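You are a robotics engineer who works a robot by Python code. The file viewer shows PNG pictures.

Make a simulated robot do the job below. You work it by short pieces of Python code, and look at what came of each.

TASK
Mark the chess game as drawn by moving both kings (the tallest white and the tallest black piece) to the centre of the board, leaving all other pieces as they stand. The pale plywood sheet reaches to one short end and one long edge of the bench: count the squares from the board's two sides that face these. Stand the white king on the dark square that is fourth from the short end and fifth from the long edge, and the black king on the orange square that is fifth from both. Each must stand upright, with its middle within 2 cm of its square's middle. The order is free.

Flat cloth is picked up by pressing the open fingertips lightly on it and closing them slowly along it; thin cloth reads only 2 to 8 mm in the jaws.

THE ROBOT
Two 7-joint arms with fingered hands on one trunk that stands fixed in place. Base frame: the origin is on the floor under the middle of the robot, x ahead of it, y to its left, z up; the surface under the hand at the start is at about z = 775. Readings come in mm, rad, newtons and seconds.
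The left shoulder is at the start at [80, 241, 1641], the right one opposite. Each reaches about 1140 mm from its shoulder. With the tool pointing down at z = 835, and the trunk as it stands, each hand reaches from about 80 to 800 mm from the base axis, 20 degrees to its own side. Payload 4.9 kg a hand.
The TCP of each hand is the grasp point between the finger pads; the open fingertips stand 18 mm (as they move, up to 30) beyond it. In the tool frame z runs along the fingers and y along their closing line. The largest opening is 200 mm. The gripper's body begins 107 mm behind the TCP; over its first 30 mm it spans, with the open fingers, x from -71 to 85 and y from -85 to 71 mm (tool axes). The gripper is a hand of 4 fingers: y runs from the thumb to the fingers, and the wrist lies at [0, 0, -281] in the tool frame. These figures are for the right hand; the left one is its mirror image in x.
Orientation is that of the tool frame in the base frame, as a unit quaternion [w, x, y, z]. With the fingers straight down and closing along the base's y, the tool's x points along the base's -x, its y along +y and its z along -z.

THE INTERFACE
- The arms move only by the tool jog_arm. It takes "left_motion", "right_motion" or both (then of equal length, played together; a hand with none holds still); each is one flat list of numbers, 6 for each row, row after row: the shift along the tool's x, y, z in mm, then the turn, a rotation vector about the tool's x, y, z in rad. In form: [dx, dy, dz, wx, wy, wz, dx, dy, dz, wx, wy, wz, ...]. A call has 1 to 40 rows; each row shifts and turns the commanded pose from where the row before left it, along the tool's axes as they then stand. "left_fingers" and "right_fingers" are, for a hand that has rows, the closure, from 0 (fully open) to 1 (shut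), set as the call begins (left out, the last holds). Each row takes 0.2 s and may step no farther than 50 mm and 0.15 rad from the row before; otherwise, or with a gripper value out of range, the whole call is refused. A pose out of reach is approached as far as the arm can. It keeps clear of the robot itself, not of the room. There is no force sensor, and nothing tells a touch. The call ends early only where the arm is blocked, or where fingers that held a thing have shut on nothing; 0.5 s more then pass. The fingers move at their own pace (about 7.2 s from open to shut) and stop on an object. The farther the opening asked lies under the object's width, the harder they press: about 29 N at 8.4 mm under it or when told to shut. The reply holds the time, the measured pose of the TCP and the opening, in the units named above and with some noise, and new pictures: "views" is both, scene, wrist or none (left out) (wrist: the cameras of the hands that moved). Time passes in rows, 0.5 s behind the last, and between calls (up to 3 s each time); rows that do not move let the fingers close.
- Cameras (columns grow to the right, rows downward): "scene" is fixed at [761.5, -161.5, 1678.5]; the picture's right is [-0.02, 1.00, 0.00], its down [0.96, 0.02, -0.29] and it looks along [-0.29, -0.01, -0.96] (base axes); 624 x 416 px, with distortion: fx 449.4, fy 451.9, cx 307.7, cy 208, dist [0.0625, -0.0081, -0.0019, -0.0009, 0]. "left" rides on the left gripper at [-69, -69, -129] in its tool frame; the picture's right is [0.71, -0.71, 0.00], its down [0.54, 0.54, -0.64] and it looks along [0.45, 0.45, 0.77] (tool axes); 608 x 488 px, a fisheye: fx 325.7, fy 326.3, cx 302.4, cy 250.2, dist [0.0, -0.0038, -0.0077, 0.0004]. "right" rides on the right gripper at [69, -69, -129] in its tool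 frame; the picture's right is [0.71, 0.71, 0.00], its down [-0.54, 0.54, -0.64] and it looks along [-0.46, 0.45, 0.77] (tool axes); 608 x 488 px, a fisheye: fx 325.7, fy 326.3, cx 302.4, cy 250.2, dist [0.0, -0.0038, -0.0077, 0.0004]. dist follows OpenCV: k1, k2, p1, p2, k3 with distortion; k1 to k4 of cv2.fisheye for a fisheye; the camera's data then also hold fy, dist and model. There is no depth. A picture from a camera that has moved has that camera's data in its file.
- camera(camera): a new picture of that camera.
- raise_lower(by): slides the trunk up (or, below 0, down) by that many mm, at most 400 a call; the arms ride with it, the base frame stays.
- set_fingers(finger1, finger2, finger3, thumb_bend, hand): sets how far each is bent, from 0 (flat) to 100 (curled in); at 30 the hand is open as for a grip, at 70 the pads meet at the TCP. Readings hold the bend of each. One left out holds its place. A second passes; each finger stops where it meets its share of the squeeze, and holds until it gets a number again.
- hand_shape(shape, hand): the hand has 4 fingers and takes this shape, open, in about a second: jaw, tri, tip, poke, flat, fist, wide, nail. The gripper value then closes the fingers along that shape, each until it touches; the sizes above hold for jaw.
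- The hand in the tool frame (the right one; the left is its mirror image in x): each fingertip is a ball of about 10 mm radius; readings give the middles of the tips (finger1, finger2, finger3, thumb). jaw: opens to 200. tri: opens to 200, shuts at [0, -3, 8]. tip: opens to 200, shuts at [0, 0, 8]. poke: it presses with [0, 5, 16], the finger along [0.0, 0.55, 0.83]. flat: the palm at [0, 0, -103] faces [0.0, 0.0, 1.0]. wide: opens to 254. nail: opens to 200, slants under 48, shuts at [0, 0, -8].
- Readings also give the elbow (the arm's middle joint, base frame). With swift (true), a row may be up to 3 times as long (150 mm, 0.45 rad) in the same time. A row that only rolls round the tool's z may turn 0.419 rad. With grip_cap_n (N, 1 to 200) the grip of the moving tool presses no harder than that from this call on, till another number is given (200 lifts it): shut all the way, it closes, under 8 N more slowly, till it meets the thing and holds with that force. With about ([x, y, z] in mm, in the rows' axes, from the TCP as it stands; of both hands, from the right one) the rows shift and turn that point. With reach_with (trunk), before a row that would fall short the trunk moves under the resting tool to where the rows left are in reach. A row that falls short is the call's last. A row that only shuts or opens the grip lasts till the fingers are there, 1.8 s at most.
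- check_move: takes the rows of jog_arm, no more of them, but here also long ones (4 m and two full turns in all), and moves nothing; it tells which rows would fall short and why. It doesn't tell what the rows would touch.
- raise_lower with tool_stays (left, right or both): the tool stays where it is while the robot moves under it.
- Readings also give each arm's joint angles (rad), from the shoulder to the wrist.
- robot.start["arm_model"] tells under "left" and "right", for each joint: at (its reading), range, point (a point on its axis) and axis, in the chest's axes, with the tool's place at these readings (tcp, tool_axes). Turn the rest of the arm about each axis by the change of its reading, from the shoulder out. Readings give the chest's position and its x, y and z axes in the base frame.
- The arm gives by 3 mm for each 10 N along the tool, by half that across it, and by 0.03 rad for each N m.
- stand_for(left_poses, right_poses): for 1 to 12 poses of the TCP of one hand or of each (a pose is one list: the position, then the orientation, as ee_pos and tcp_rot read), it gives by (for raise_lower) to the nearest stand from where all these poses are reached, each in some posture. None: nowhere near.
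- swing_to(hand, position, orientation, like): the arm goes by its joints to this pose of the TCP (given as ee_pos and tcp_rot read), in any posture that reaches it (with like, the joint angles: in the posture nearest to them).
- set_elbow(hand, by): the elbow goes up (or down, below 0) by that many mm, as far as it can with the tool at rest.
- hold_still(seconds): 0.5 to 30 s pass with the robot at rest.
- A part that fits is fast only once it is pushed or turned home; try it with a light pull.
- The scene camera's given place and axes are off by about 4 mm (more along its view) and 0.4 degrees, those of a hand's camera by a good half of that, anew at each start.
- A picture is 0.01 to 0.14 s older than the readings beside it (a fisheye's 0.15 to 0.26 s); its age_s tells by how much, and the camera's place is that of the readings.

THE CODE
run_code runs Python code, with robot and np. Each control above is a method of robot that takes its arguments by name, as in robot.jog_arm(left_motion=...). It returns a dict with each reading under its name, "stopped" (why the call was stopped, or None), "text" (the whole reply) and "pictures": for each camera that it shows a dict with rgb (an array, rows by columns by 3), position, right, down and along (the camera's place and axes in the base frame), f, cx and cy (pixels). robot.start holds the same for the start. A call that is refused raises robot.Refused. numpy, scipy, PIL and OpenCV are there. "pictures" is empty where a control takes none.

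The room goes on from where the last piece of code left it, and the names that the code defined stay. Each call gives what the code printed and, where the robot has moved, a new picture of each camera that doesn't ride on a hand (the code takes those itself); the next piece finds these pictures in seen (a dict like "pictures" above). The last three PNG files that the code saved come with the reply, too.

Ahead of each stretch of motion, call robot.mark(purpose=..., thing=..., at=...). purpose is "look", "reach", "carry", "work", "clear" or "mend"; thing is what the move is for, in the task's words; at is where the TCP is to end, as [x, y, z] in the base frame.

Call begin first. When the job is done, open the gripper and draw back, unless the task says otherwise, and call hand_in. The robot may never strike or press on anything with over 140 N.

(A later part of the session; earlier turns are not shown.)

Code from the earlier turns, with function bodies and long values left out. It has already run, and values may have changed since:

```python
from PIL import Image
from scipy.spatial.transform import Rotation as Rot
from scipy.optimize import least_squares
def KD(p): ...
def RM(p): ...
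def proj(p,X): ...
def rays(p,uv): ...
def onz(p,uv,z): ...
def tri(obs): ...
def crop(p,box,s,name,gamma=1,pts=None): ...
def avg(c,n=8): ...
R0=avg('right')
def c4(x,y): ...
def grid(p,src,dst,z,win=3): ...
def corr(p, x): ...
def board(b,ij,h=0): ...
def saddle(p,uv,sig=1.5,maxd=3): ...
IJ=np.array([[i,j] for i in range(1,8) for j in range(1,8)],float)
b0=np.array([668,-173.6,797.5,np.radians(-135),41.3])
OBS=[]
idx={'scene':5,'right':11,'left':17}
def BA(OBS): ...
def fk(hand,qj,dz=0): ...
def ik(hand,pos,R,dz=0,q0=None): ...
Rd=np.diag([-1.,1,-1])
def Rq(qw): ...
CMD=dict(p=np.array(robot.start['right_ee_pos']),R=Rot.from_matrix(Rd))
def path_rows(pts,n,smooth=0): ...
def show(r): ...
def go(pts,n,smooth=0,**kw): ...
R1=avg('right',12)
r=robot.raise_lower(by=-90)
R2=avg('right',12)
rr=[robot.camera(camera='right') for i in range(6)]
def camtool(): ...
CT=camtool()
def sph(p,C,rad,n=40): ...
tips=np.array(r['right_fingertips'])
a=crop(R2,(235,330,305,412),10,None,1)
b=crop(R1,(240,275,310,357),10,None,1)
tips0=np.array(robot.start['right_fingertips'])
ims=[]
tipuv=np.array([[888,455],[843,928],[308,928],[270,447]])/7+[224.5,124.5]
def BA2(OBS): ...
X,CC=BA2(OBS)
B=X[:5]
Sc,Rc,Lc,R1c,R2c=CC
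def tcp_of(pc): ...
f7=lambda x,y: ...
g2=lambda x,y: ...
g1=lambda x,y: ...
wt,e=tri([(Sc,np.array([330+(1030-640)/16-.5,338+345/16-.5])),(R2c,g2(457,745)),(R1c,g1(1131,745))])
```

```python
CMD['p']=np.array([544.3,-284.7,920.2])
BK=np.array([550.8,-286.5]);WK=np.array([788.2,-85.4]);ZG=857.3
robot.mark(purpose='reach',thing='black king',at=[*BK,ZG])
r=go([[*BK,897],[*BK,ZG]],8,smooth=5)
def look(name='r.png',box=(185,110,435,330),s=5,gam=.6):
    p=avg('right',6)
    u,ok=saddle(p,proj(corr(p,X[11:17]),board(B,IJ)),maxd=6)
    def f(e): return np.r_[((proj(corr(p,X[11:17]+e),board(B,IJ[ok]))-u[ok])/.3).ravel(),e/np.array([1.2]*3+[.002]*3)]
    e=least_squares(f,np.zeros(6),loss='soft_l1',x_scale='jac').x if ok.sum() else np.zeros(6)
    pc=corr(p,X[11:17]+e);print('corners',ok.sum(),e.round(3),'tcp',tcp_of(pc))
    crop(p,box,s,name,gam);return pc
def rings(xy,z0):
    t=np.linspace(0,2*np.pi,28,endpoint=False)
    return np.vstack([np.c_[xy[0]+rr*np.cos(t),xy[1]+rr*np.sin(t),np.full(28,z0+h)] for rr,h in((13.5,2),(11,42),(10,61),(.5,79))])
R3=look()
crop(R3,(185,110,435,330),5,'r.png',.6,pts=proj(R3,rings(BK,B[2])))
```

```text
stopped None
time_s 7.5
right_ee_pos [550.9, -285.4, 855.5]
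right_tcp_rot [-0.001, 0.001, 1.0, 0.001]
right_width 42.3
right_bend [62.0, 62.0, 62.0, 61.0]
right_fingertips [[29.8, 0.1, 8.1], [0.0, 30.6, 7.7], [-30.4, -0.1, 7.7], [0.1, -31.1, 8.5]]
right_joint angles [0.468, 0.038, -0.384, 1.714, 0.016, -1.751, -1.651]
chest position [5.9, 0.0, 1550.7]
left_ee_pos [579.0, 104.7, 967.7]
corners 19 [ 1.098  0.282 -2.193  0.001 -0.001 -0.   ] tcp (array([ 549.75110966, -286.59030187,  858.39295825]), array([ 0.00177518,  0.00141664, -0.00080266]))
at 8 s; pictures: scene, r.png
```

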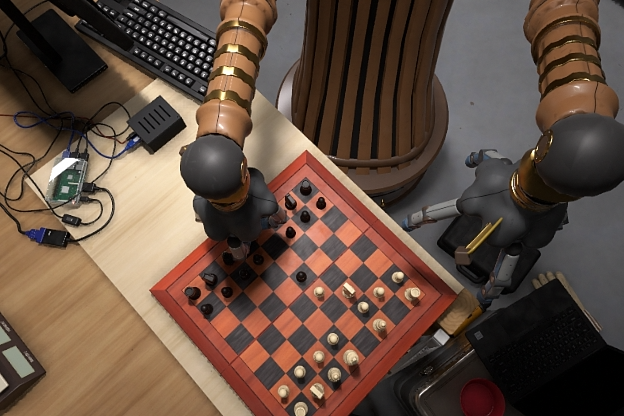

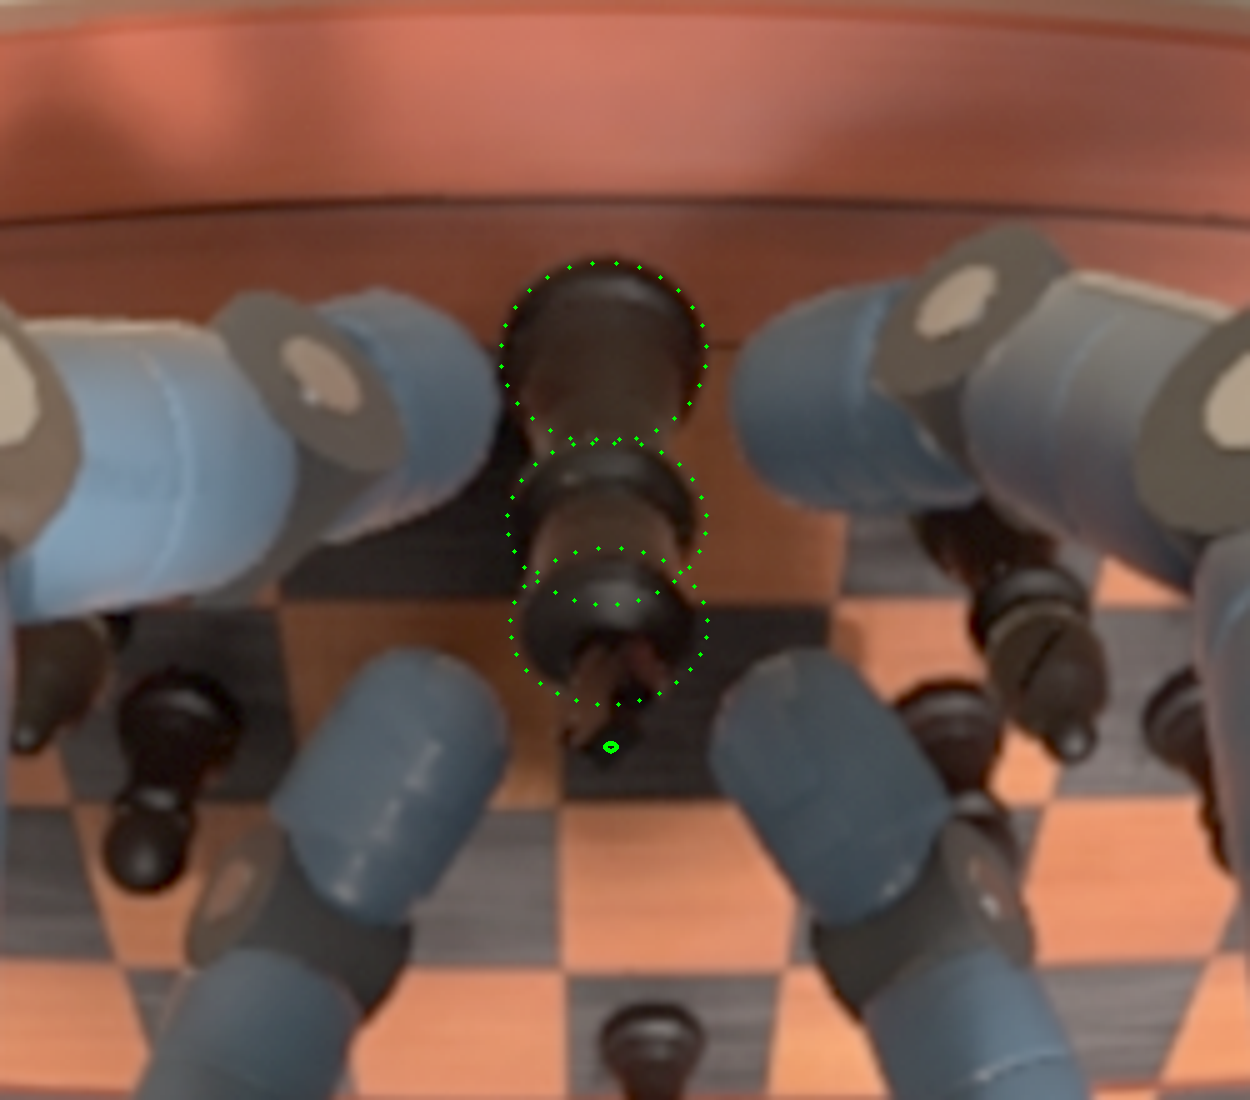

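```python
CMD['p']=np.array([550.0,-286.5,858.2])
r=go([[*BK,ZG]],4,right_fingers=1.0,grip_cap_n=7)
R4=look()
crop(R4,(185,110,435,330),5,'r.png',.6,pts=proj(R4,rings(BK,B[2])))
```

```text
stopped None
time_s 9.7
right_ee_pos [552.7, -284.5, 856.4]
right_tcp_rot [-0.001, 0.001, 1.0, 0.001]
right_width 15.1
right_bend [68.0, 69.0, 68.0, 67.0]
right_fingertips [[15.5, 0.6, 8.2], [-0.2, 13.8, 6.9], [-14.8, 0.2, 6.5], [0.0, -17.5, 6.9]]
right_joint angles [0.466, 0.04, -0.386, 1.712, 0.016, -1.749, -1.648]
chest position [5.8, 0.0, 1550.7]
left_ee_pos [579.0, 104.7, 967.6]
corners 15 [ 0.755 -0.921 -1.383  0.001 -0.001  0.   ] tcp (array([ 550.46746288, -286.10793147,  857.23136011]), array([ 0.00155754,  0.00066571, -0.00024142]))
at 10 s; pictures: scene, r.png
```

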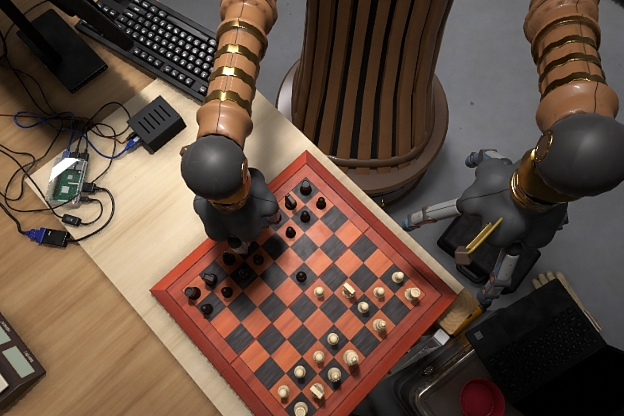

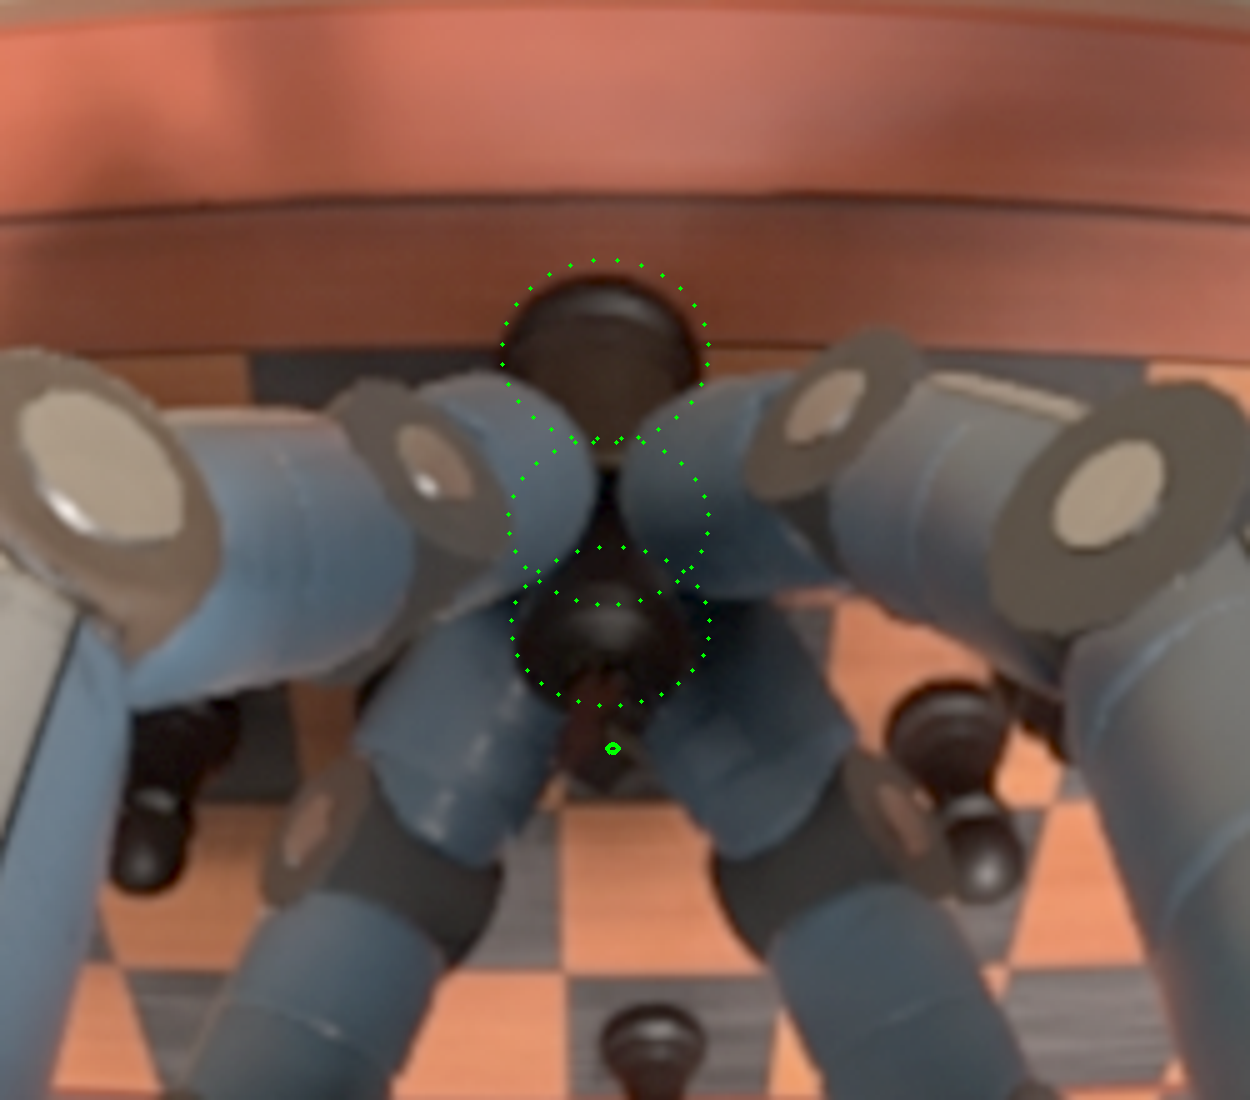

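```python
TB=board(B,[4.5,4.5])[0,:2];TW=board(B,[3.5,4.5])[0,:2];print(TB,TW)
tb=TB-[1.5,1.0]
robot.mark(purpose='carry',thing='black king',at=[*tb,ZG])
pts=[[*BK,ZG+62],[*tb,ZG+62],[*tb,ZG+8]]
print(path_rows(pts,20,12)[1].round())
r=go(pts,20,smooth=12)
R5=look()
crop(R5,(185,110,435,330),5,'r.png',.6,pts=proj(R5,rings(TB,B[2]+8)))
```

```text
[ 672.29830192 -203.44291433] [ 701.24434455 -174.40132529]
[[ 551. -286.  857.]
 [ 551. -286.  859.]
 [ 551. -286.  864.]
 [ 551. -286.  872.]
 [ 551. -286.  882.]
 [ 551. -286.  895.]
 [ 552. -285.  909.]
 [ 560. -280.  918.]
 [ 574. -271.  919.]
 [ 591. -259.  919.]
 [ 607. -248.  919.]
 [ 624. -236.  919.]
 [ 641. -225.  919.]
 [ 656. -214.  919.]
 [ 667. -207.  914.]
 [ 670. -205.  903.]
 [ 671. -204.  890.]
 [ 671. -204.  880.]
 [ 671. -204.  872.]
 [ 671. -204.  867.]
 [ 671. -204.  865.]]
stopped None
time_s 14.2
right_ee_pos [673.3, -203.2, 863.1]
right_tcp_rot [-0.001, 0.001, 1.0, 0.001]
right_width 14.4
right_bend [68.0, 69.0, 68.0, 67.0]
right_fingertips [[15.5, 0.6, 8.2], [0.5, 14.3, 7.1], [-15.1, 0.7, 8.0], [-0.2, -16.3, 8.5]]
right_joint angles [0.257, 0.332, -0.438, 1.384, 0.14, -1.682, -1.395]
chest position [4.3, -1.5, 1550.5]
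left_ee_pos [579.0, 104.8, 967.7]
corners 19 [ 0.739 -1.191  0.436  0.001 -0.     0.001] tcp (array([ 670.79861834, -203.18244553,  863.06483759]), array([ 0.00308029,  0.00223781, -0.00087609]))
at 14 s; pictures: scene, r.png
```

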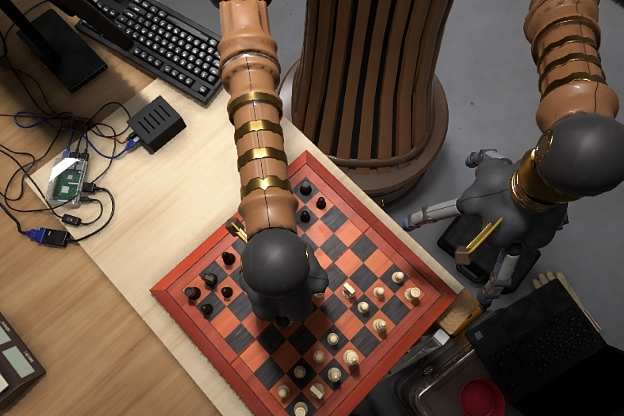

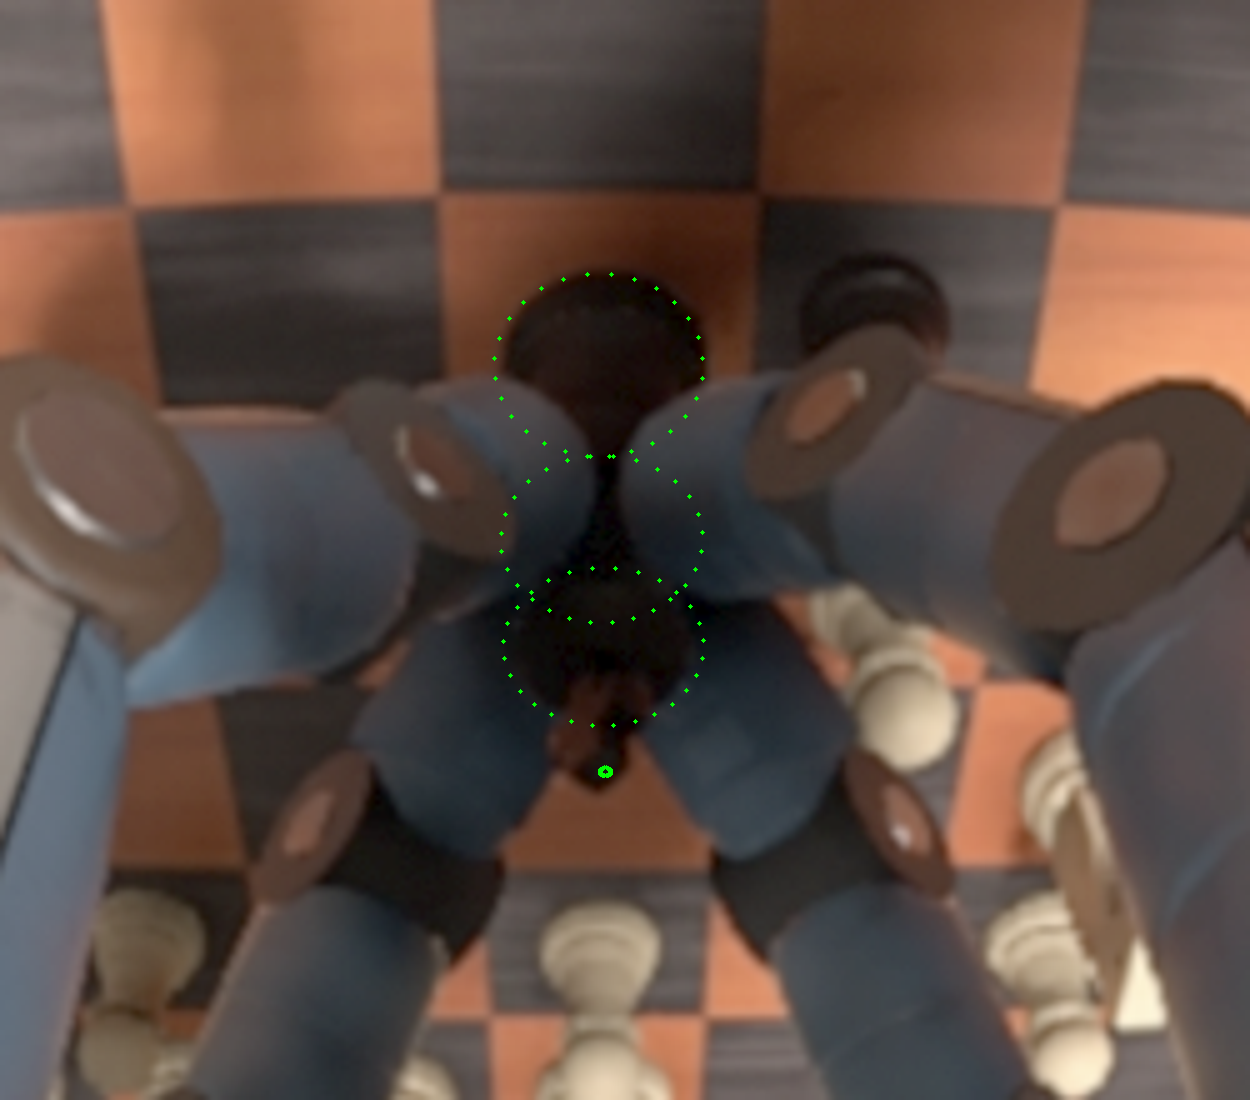

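```python
r=go([[*tb,ZG+0.3]],3)
R6=look('r6.png')
robot.mark(purpose='clear',thing='black king',at=[*tb,ZG])
r=robot.jog_arm(right_motion=[0]*6,right_fingers=0.8);show(r)
R7=look()
crop(R7,(185,110,435,330),5,'r.png',.6,pts=proj(R7,rings(TB,B[2])))
crop(R7,(200,230,410,400),6,'w.png',.8,pts=proj(R7,rings(WK,B[2])))
```

```text
stopped None
time_s 15.0
right_ee_pos [673.2, -203.3, 857.4]
right_tcp_rot [-0.001, 0.001, 1.0, 0.001]
right_width 14.5
right_bend [68.0, 69.0, 68.0, 67.0]
right_fingertips [[15.5, 0.6, 8.2], [0.5, 14.3, 7.1], [-15.1, 0.7, 8.0], [-0.2, -16.3, 8.5]]
right_joint angles [0.257, 0.332, -0.438, 1.367, 0.14, -1.667, -1.396]
chest position [4.0, -1.4, 1550.6]
left_ee_pos [578.9, 104.9, 967.7]
corners 18 [ 0.614 -0.231  1.204  0.002 -0.001 -0.   ] tcp (array([ 671.09448688, -203.52813856,  856.90797437]), array([ 0.00355707,  0.0010831 , -0.00069154]))
stopped None
time_s 16.4
right_ee_pos [672.3, -203.8, 856.2]
right_tcp_rot [-0.001, 0.001, 1.0, 0.001]
right_width 40.3
right_bend [62.0, 62.0, 62.0, 62.0]
right_fingertips [[29.5, -0.5, 8.0], [-0.1, 29.7, 7.2], [-31.1, -0.4, 7.4], [0.5, -28.9, 8.0]]
right_joint angles [0.257, 0.332, -0.438, 1.365, 0.14, -1.665, -1.396]
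chest position [4.3, -1.5, 1550.5]
left_ee_pos [579.0, 104.8, 967.7]
corners 13 [ 1.035 -1.245  0.115  0.    -0.     0.003] tcp (array([ 671.20507016, -203.6223988 ,  856.02783338]), array([0.00049996, 0.00025275, 0.00001985]))
at 16 s; pictures: scene, r6.png, r.png, w.png
```

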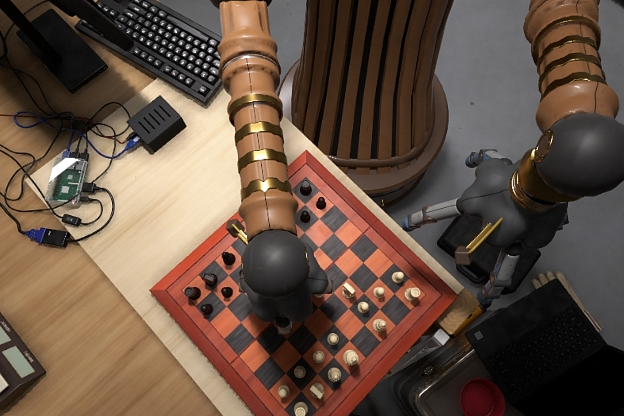

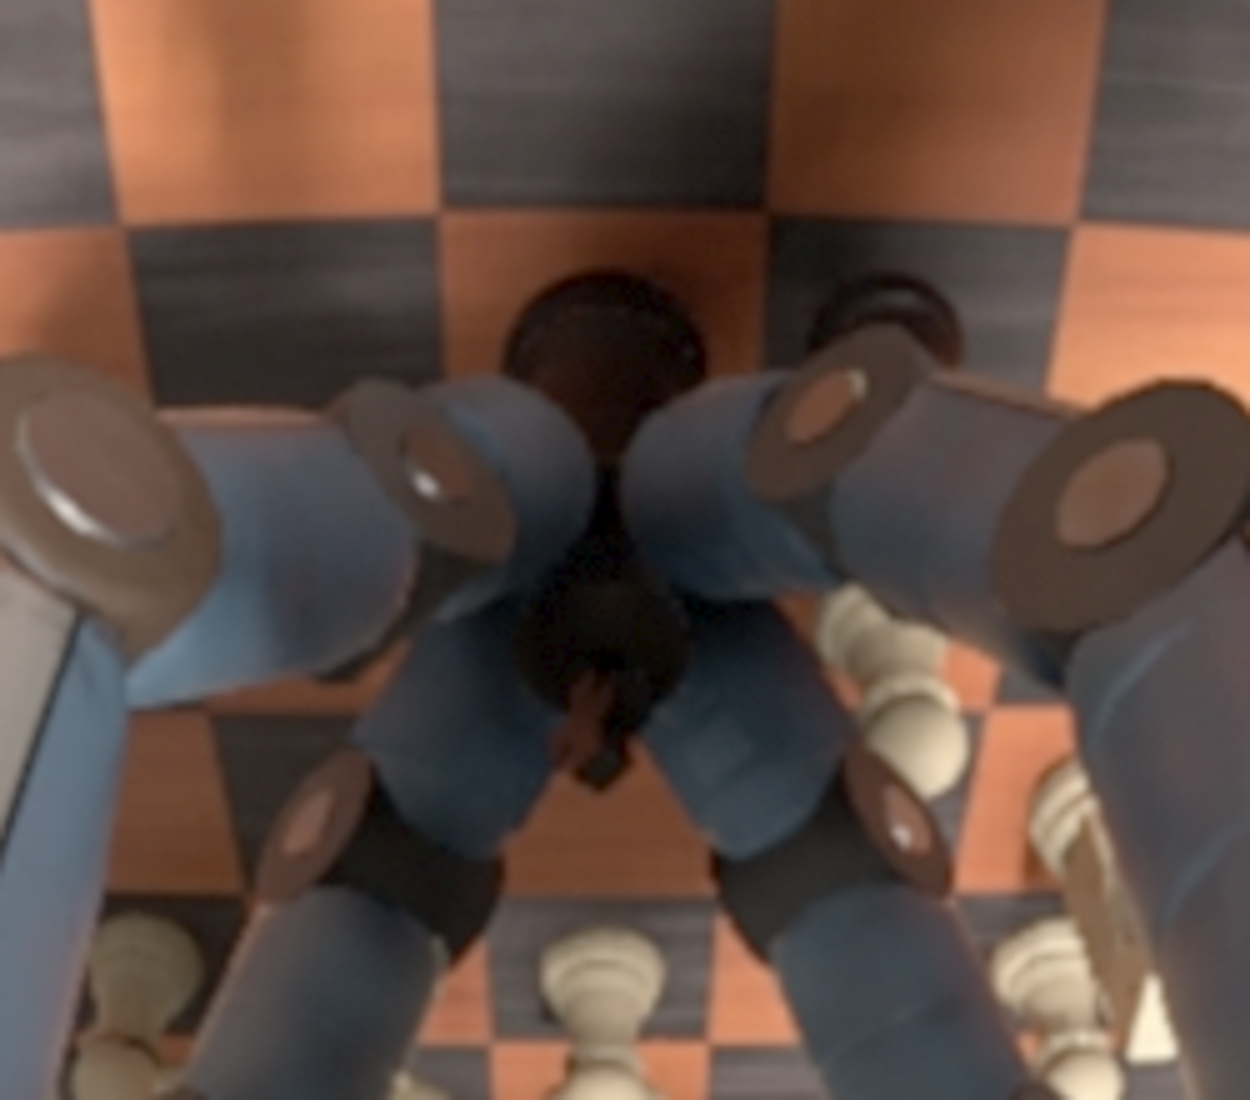

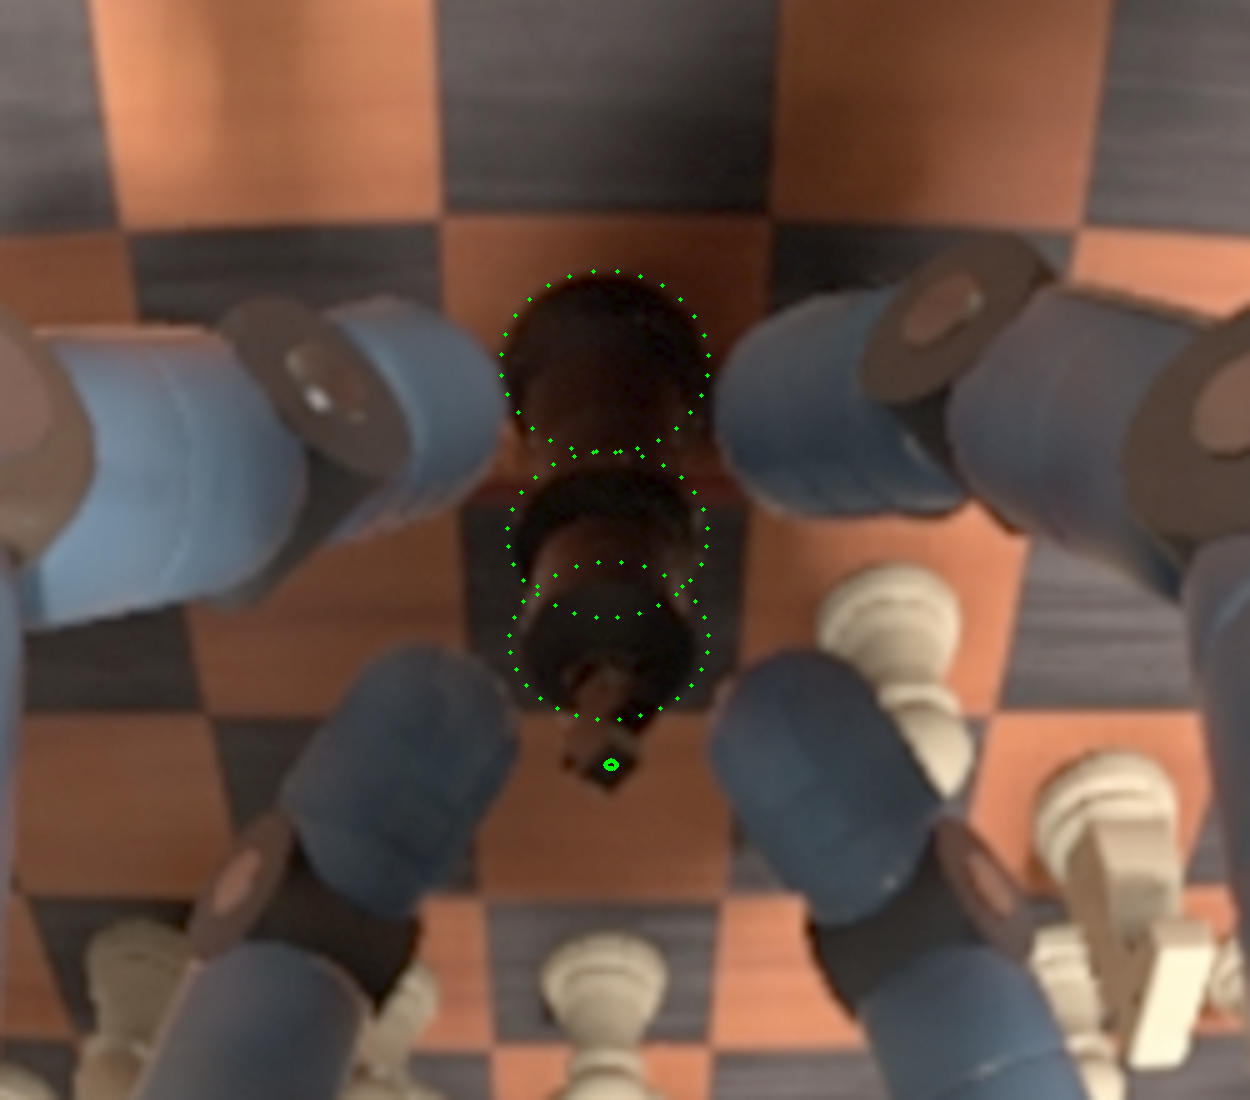

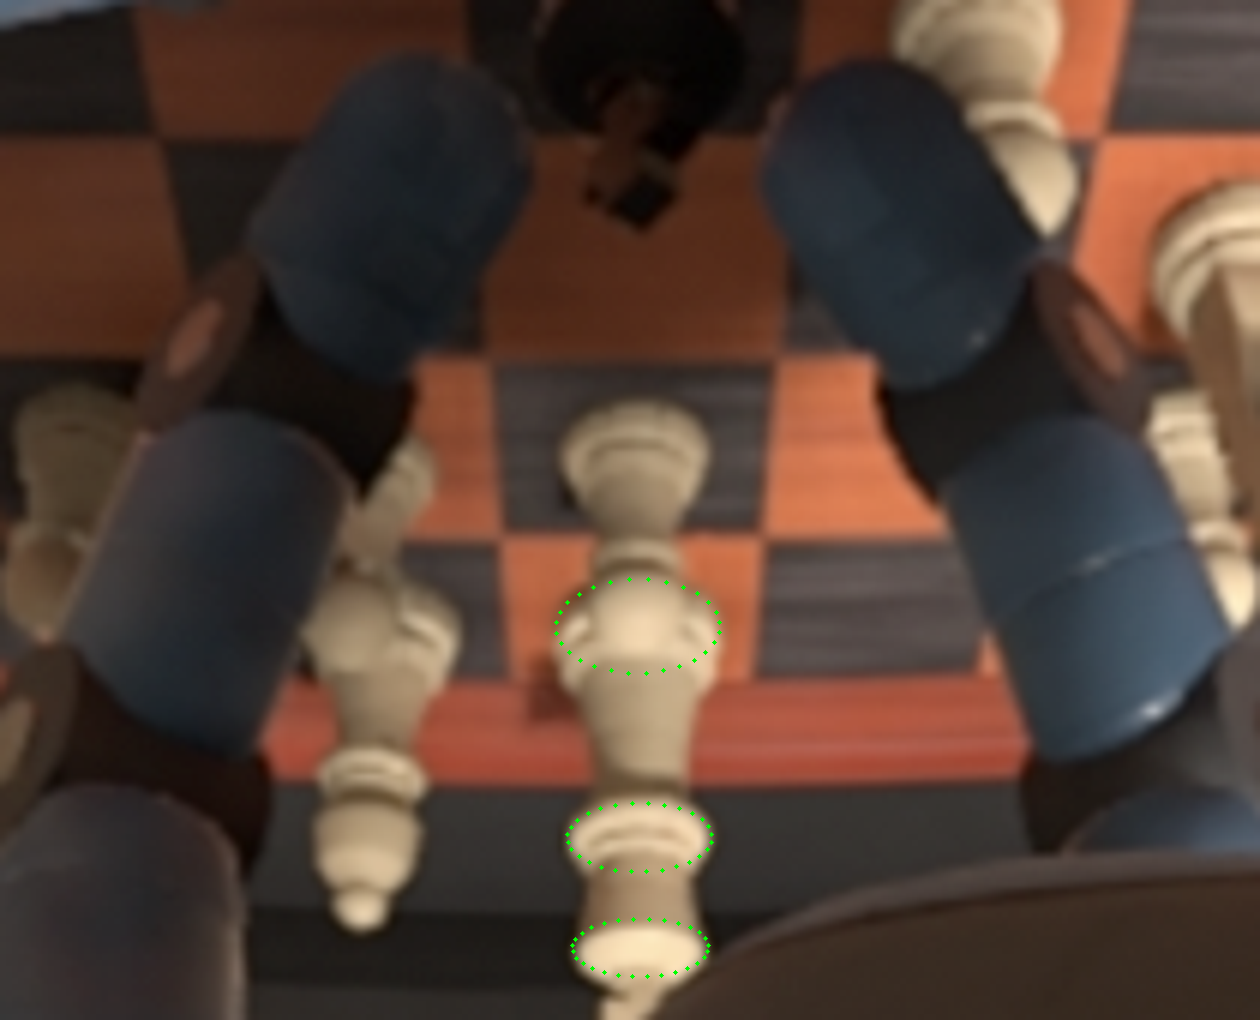

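```python
CMD['p']=np.array([671.2,-203.6,856.0])
wk=WK-[1.0,1.0]
pts=[[671.2,-203.6,922],[*wk,922],[*wk,ZG+1.2]]
rows,W=path_rows(pts,20,10);print(W.round())
c=robot.check_move(right_motion=rows.ravel().tolist())['text'];print(c)
if c.startswith('every row is in reach'):
    robot.mark(purpose='reach',thing='white king',at=[*wk,ZG])
    r=go(pts,20,smooth=10)
    R8=look()
    crop(R8,(185,110,435,330),5,'r.png',.7,pts=proj(R8,rings(WK,B[2])))
```

```text
[[ 671. -204.  856.]
 [ 671. -204.  858.]
 [ 671. -204.  863.]
 [ 671. -204.  872.]
 [ 671. -204.  884.]
 [ 671. -204.  899.]
 [ 673. -202.  915.]
 [ 682. -193.  922.]
 [ 696. -178.  922.]
 [ 712. -162.  922.]
 [ 728. -146.  922.]
 [ 745. -130.  922.]
 [ 760. -114.  922.]
 [ 775.  -99.  922.]
 [ 785.  -88.  916.]
 [ 787.  -86.  902.]
 [ 787.  -86.  887.]
 [ 787.  -86.  875.]
 [ 787.  -86.  866.]
 [ 787.  -86.  860.]
 [ 787.  -86.  858.]]
every row is in reach
right fingertips at the last pose, as now bent (base frame): [[760.0, -86.0, 850.0], [789.0, -56.0, 850.0], [819.0, -86.0, 850.0], [789.0, -115.0, 850.0]]
stopped None
time_s 21.1
right_ee_pos [789.9, -86.1, 856.9]
right_tcp_rot [-0.001, 0.001, 1.0, 0.001]
right_width 40.1
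right_bend [62.0, 62.0, 62.0, 62.0]
right_fingertips [[29.5, -0.5, 8.0], [0.3, 30.1, 8.7], [-31.1, -0.4, 7.4], [0.5, -28.9, 8.0]]
right_joint angles [-0.049, 0.714, -0.415, 0.759, 0.271, -1.431, -1.236]
chest position [6.2, 0.8, 1550.8]
left_ee_pos [579.1, 105.2, 967.6]
corners 20 [ 1.51  -0.624  1.206 -0.001  0.    -0.001] tcp (array([788.06822107, -85.82734976, 857.57799629]), array([ 0.00140691,  0.00435125, -0.00131135]))
at 21 s; pictures: scene, r.png
```

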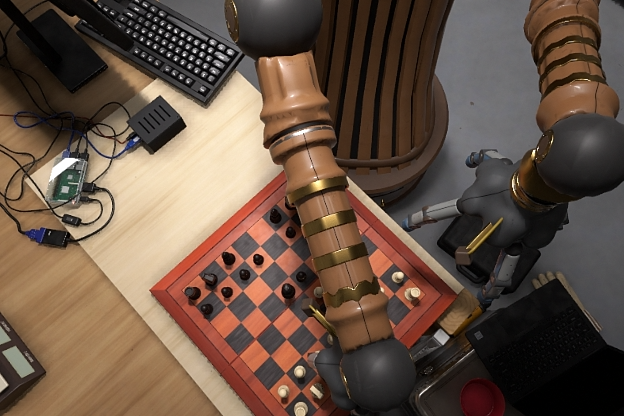

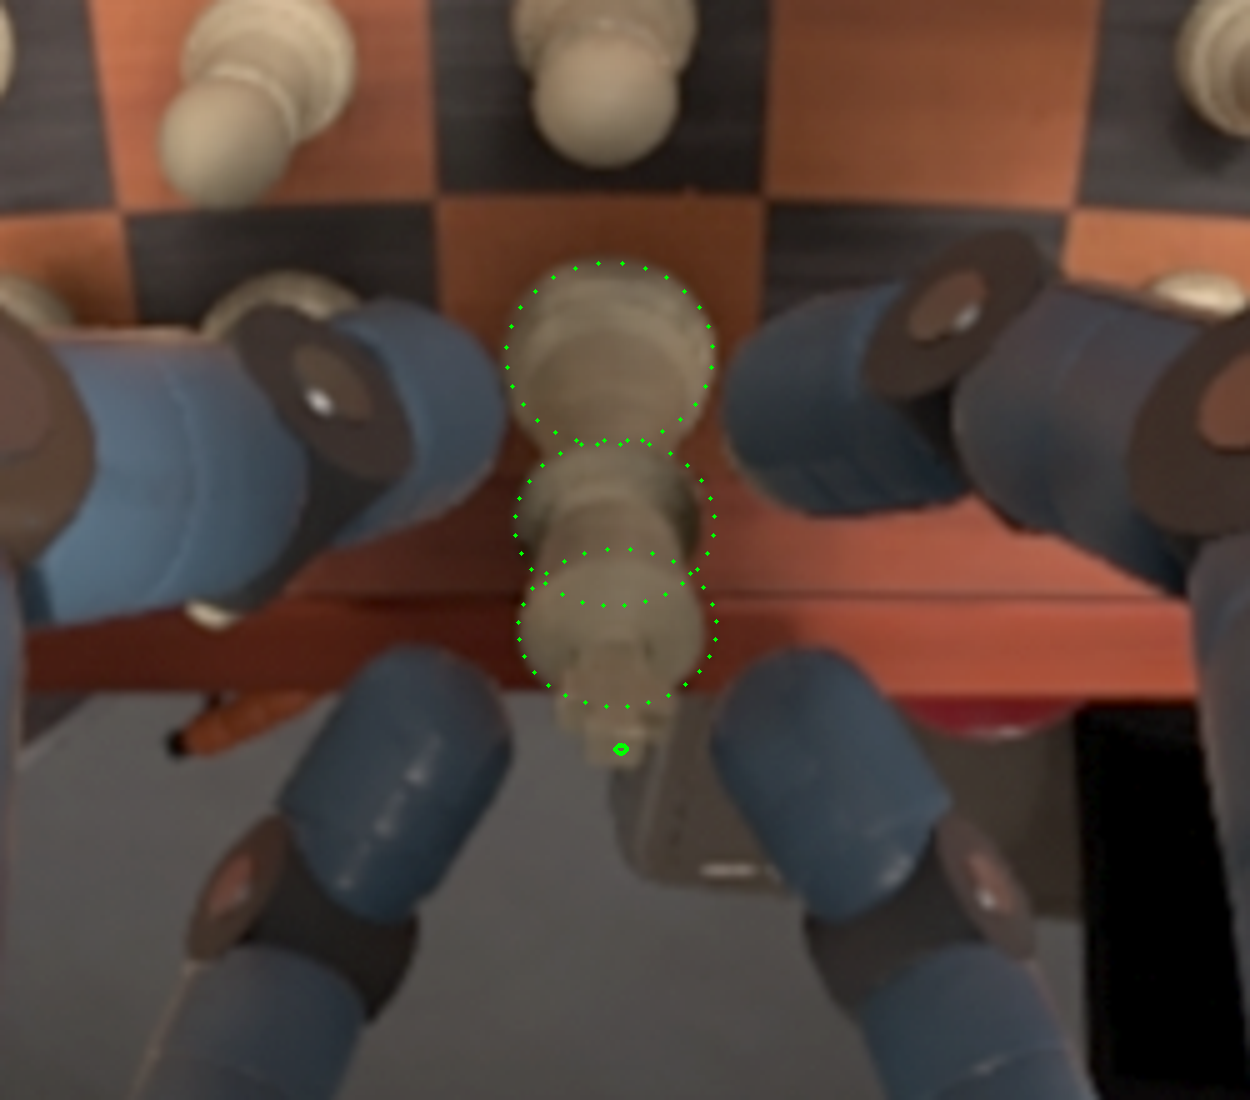

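```python
CMD['p']=np.array([788.0,-85.9,857.6])
r=go([[*wk,857.0]],4,right_fingers=1.0,grip_cap_n=7)
R9=look()
crop(R9,(185,110,435,330),5,'r.png',.7,pts=proj(R9,rings(WK,B[2])))
```

```text
stopped None
time_s 23.3
right_ee_pos [788.2, -87.6, 856.7]
right_tcp_rot [-0.001, 0.001, 1.0, 0.001]
right_width 12.2
right_bend [67.0, 68.0, 69.0, 67.0]
right_fingertips [[17.3, -0.8, 8.0], [-0.2, 14.4, 8.5], [-13.4, -0.4, 7.8], [0.1, -15.0, 8.5]]
right_joint angles [-0.047, 0.709, -0.415, 0.766, 0.269, -1.435, -1.236]
chest position [6.2, 0.8, 1550.8]
left_ee_pos [579.0, 105.2, 967.6]
corners 10 [ 1.318  0.359  0.617  0.     0.    -0.001] tcp (array([787.14018157, -85.83475342, 857.83858806]), array([ 0.00229244,  0.00267141, -0.00057177]))
at 23 s; pictures: scene, r.png
```

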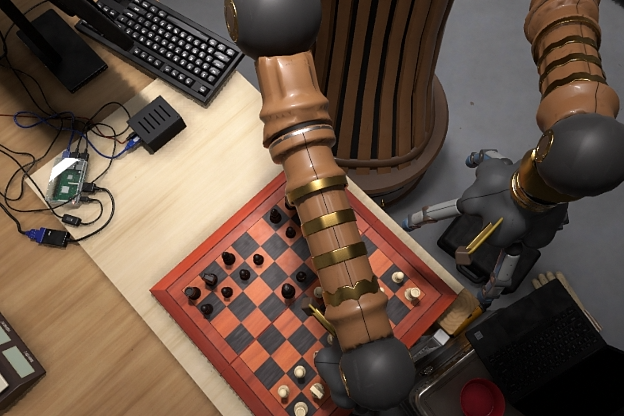

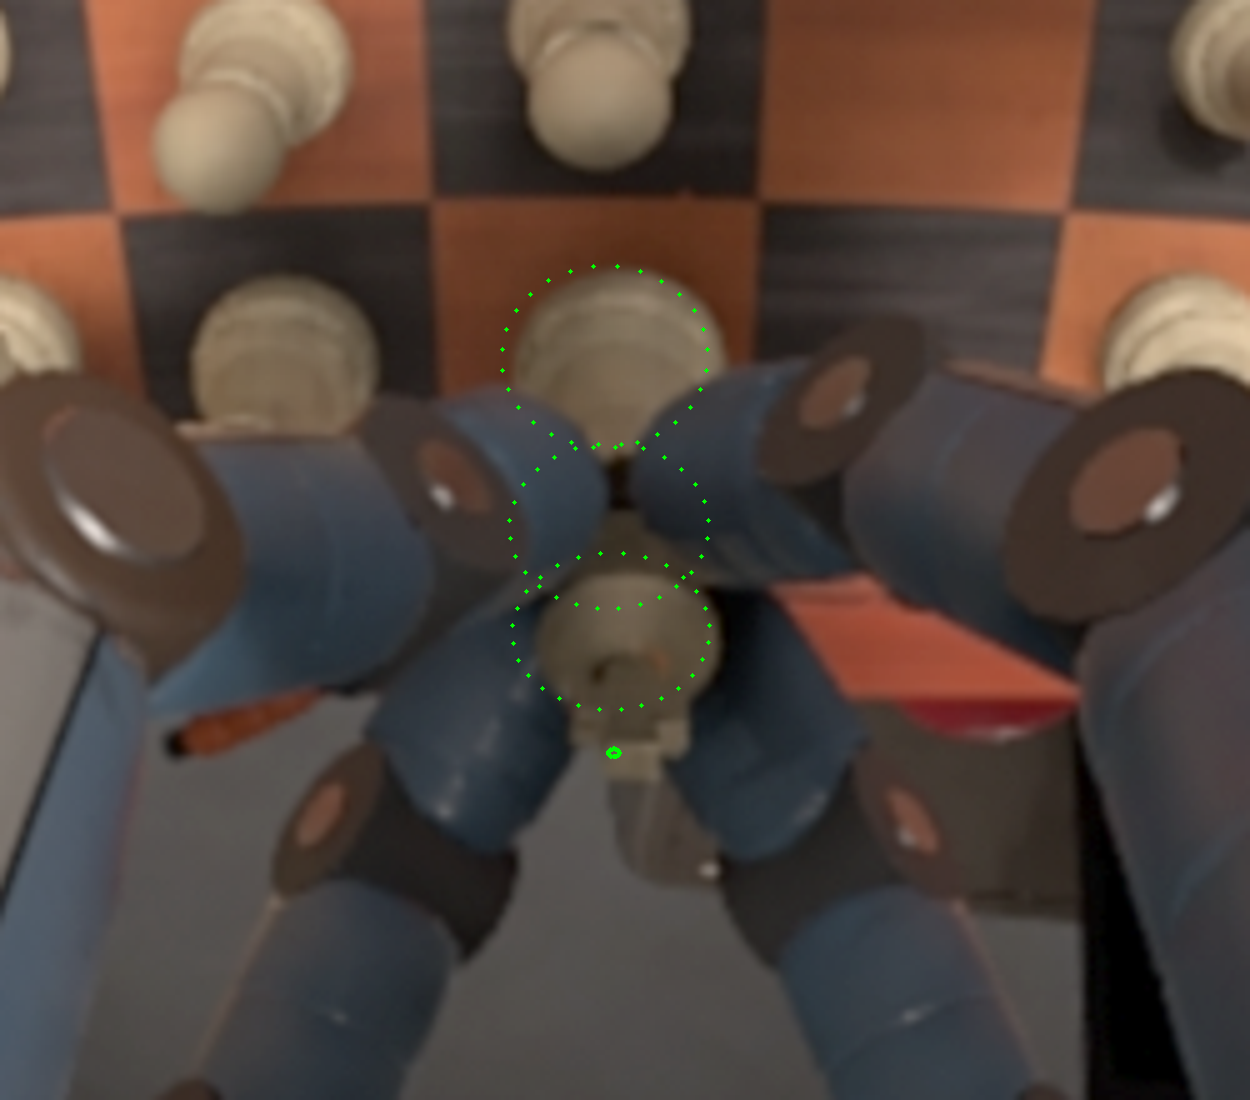

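```python
tw=TW+[1.3,-1.0]
robot.mark(purpose='carry',thing='white king',at=[*tw,ZG])
pts=[[*wk,ZG+62],[*tw,ZG+62],[*tw,ZG+7]]
r=go(pts,19,smooth=10)
R10=look()
crop(R10,(185,80,435,300),5,'r.png',.6,pts=np.vstack([proj(R10,rings(TW,B[2]+7)),proj(R10,rings(TB,B[2]))]))
```

```text
stopped None
time_s 27.4
right_ee_pos [701.3, -177.8, 866.3]
right_tcp_rot [-0.001, 0.001, 1.0, 0.001]
right_width 12.3
right_bend [67.0, 68.0, 69.0, 67.0]
right_fingertips [[17.3, -0.8, 8.0], [-0.2, 14.4, 8.5], [-13.4, -0.4, 7.8], [0.1, -15.0, 8.5]]
right_joint angles [0.187, 0.412, -0.433, 1.276, 0.169, -1.649, -1.342]
chest position [6.0, -0.3, 1551.8]
left_ee_pos [579.0, 104.9, 967.6]
corners 15 [ 1.137 -0.616 -0.011  0.    -0.002 -0.001] tcp (array([ 701.39778931, -176.60489542,  866.55692378]), array([ 0.00219283,  0.00165915, -0.00084074]))
at 27 s; pictures: scene, r.png
```

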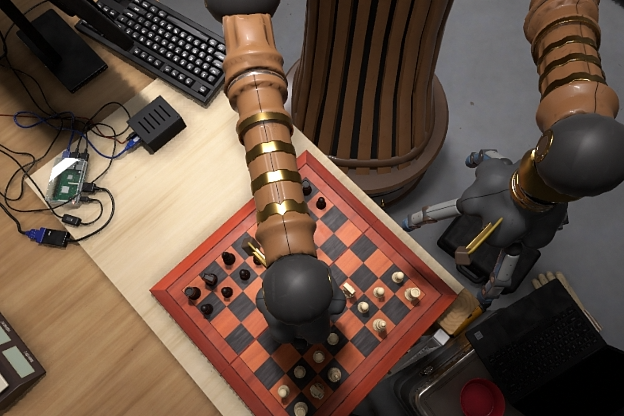

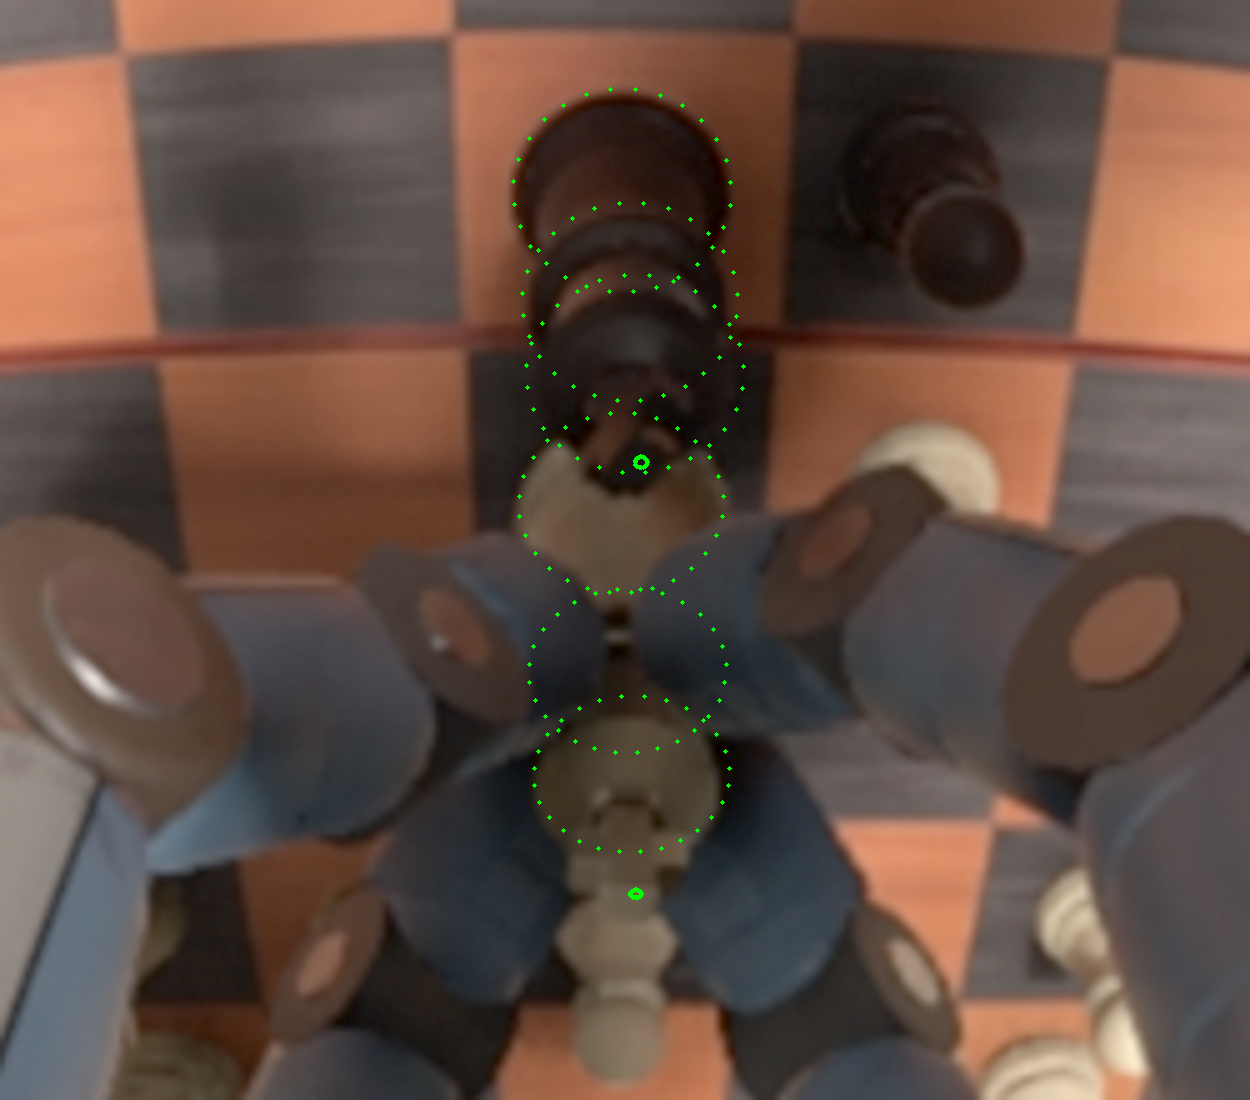

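```python
CMD['p']=np.array([701.4,-176.6,866.5])
r=go([[701.6,-175.6,856.5]],3)
robot.mark(purpose='clear',thing='white king',at=[701.6,-175.6,856.5])
r=robot.jog_arm(right_motion=[0]*6,right_fingers=0.8);show(r)
R11=look()
crop(R11,(185,80,435,300),5,'r.png',.6,pts=np.vstack([proj(R11,rings(TW,B[2])),proj(R11,rings(TB,B[2]))]))
pts=[[701.6,-175.6,945],[590,-385,945]]
rows,W=path_rows(pts,14,14);print(W.round());print(robot.check_move(right_motion=rows.ravel().tolist())['text'])
```

```text
stopped None
time_s 28.2
right_ee_pos [703.9, -174.5, 858.0]
right_tcp_rot [-0.001, 0.001, 1.0, 0.001]
right_width 12.5
right_bend [67.0, 68.0, 69.0, 67.0]
right_fingertips [[17.3, -0.8, 8.0], [-0.2, 14.4, 8.5], [-13.4, -0.4, 7.8], [0.1, -15.0, 8.5]]
right_joint angles [0.182, 0.417, -0.433, 1.248, 0.171, -1.627, -1.34]
chest position [5.7, -0.1, 1552.0]
left_ee_pos [578.9, 105.0, 967.8]
stopped None
time_s 29.6
right_ee_pos [703.2, -175.3, 855.3]
right_tcp_rot [-0.001, 0.001, 1.0, 0.001]
right_width 39.3
right_bend [62.0, 62.0, 62.0, 62.0]
right_fingertips [[31.2, 0.5, 7.1], [0.2, 30.7, 8.6], [-30.1, 0.3, 7.8], [-0.3, -29.8, 9.4]]
right_joint angles [0.182, 0.415, -0.433, 1.244, 0.171, -1.623, -1.342]
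chest position [6.0, -0.3, 1551.8]
left_ee_pos [579.0, 104.9, 967.7]
corners 17 [ 1.507 -0.923 -0.104  0.003 -0.     0.   ] tcp (array([ 701.99459926, -175.90006246,  855.55581582]), array([ 0.00414093,  0.00040923, -0.00084381]))
[[ 702. -176.  857.]
 [ 702. -176.  861.]
 [ 702. -176.  873.]
 [ 702. -176.  892.]
 [ 702. -176.  918.]
 [ 698. -182.  941.]
 [ 684. -209.  945.]
 [ 667. -241.  945.]
 [ 650. -273.  945.]
 [ 633. -304.  945.]
 [ 619. -331.  945.]
 [ 607. -354.  945.]
 [ 598. -371.  945.]
 [ 592. -381.  945.]
 [ 590. -385.  945.]]
every row is in reach
right fingertips at the last pose, as now bent (base frame): [[561.0, -385.0, 935.0], [592.0, -355.0, 935.0], [622.0, -385.0, 935.0], [592.0, -415.0, 934.0]]
at 30 s; pictures: scene, r.png
```

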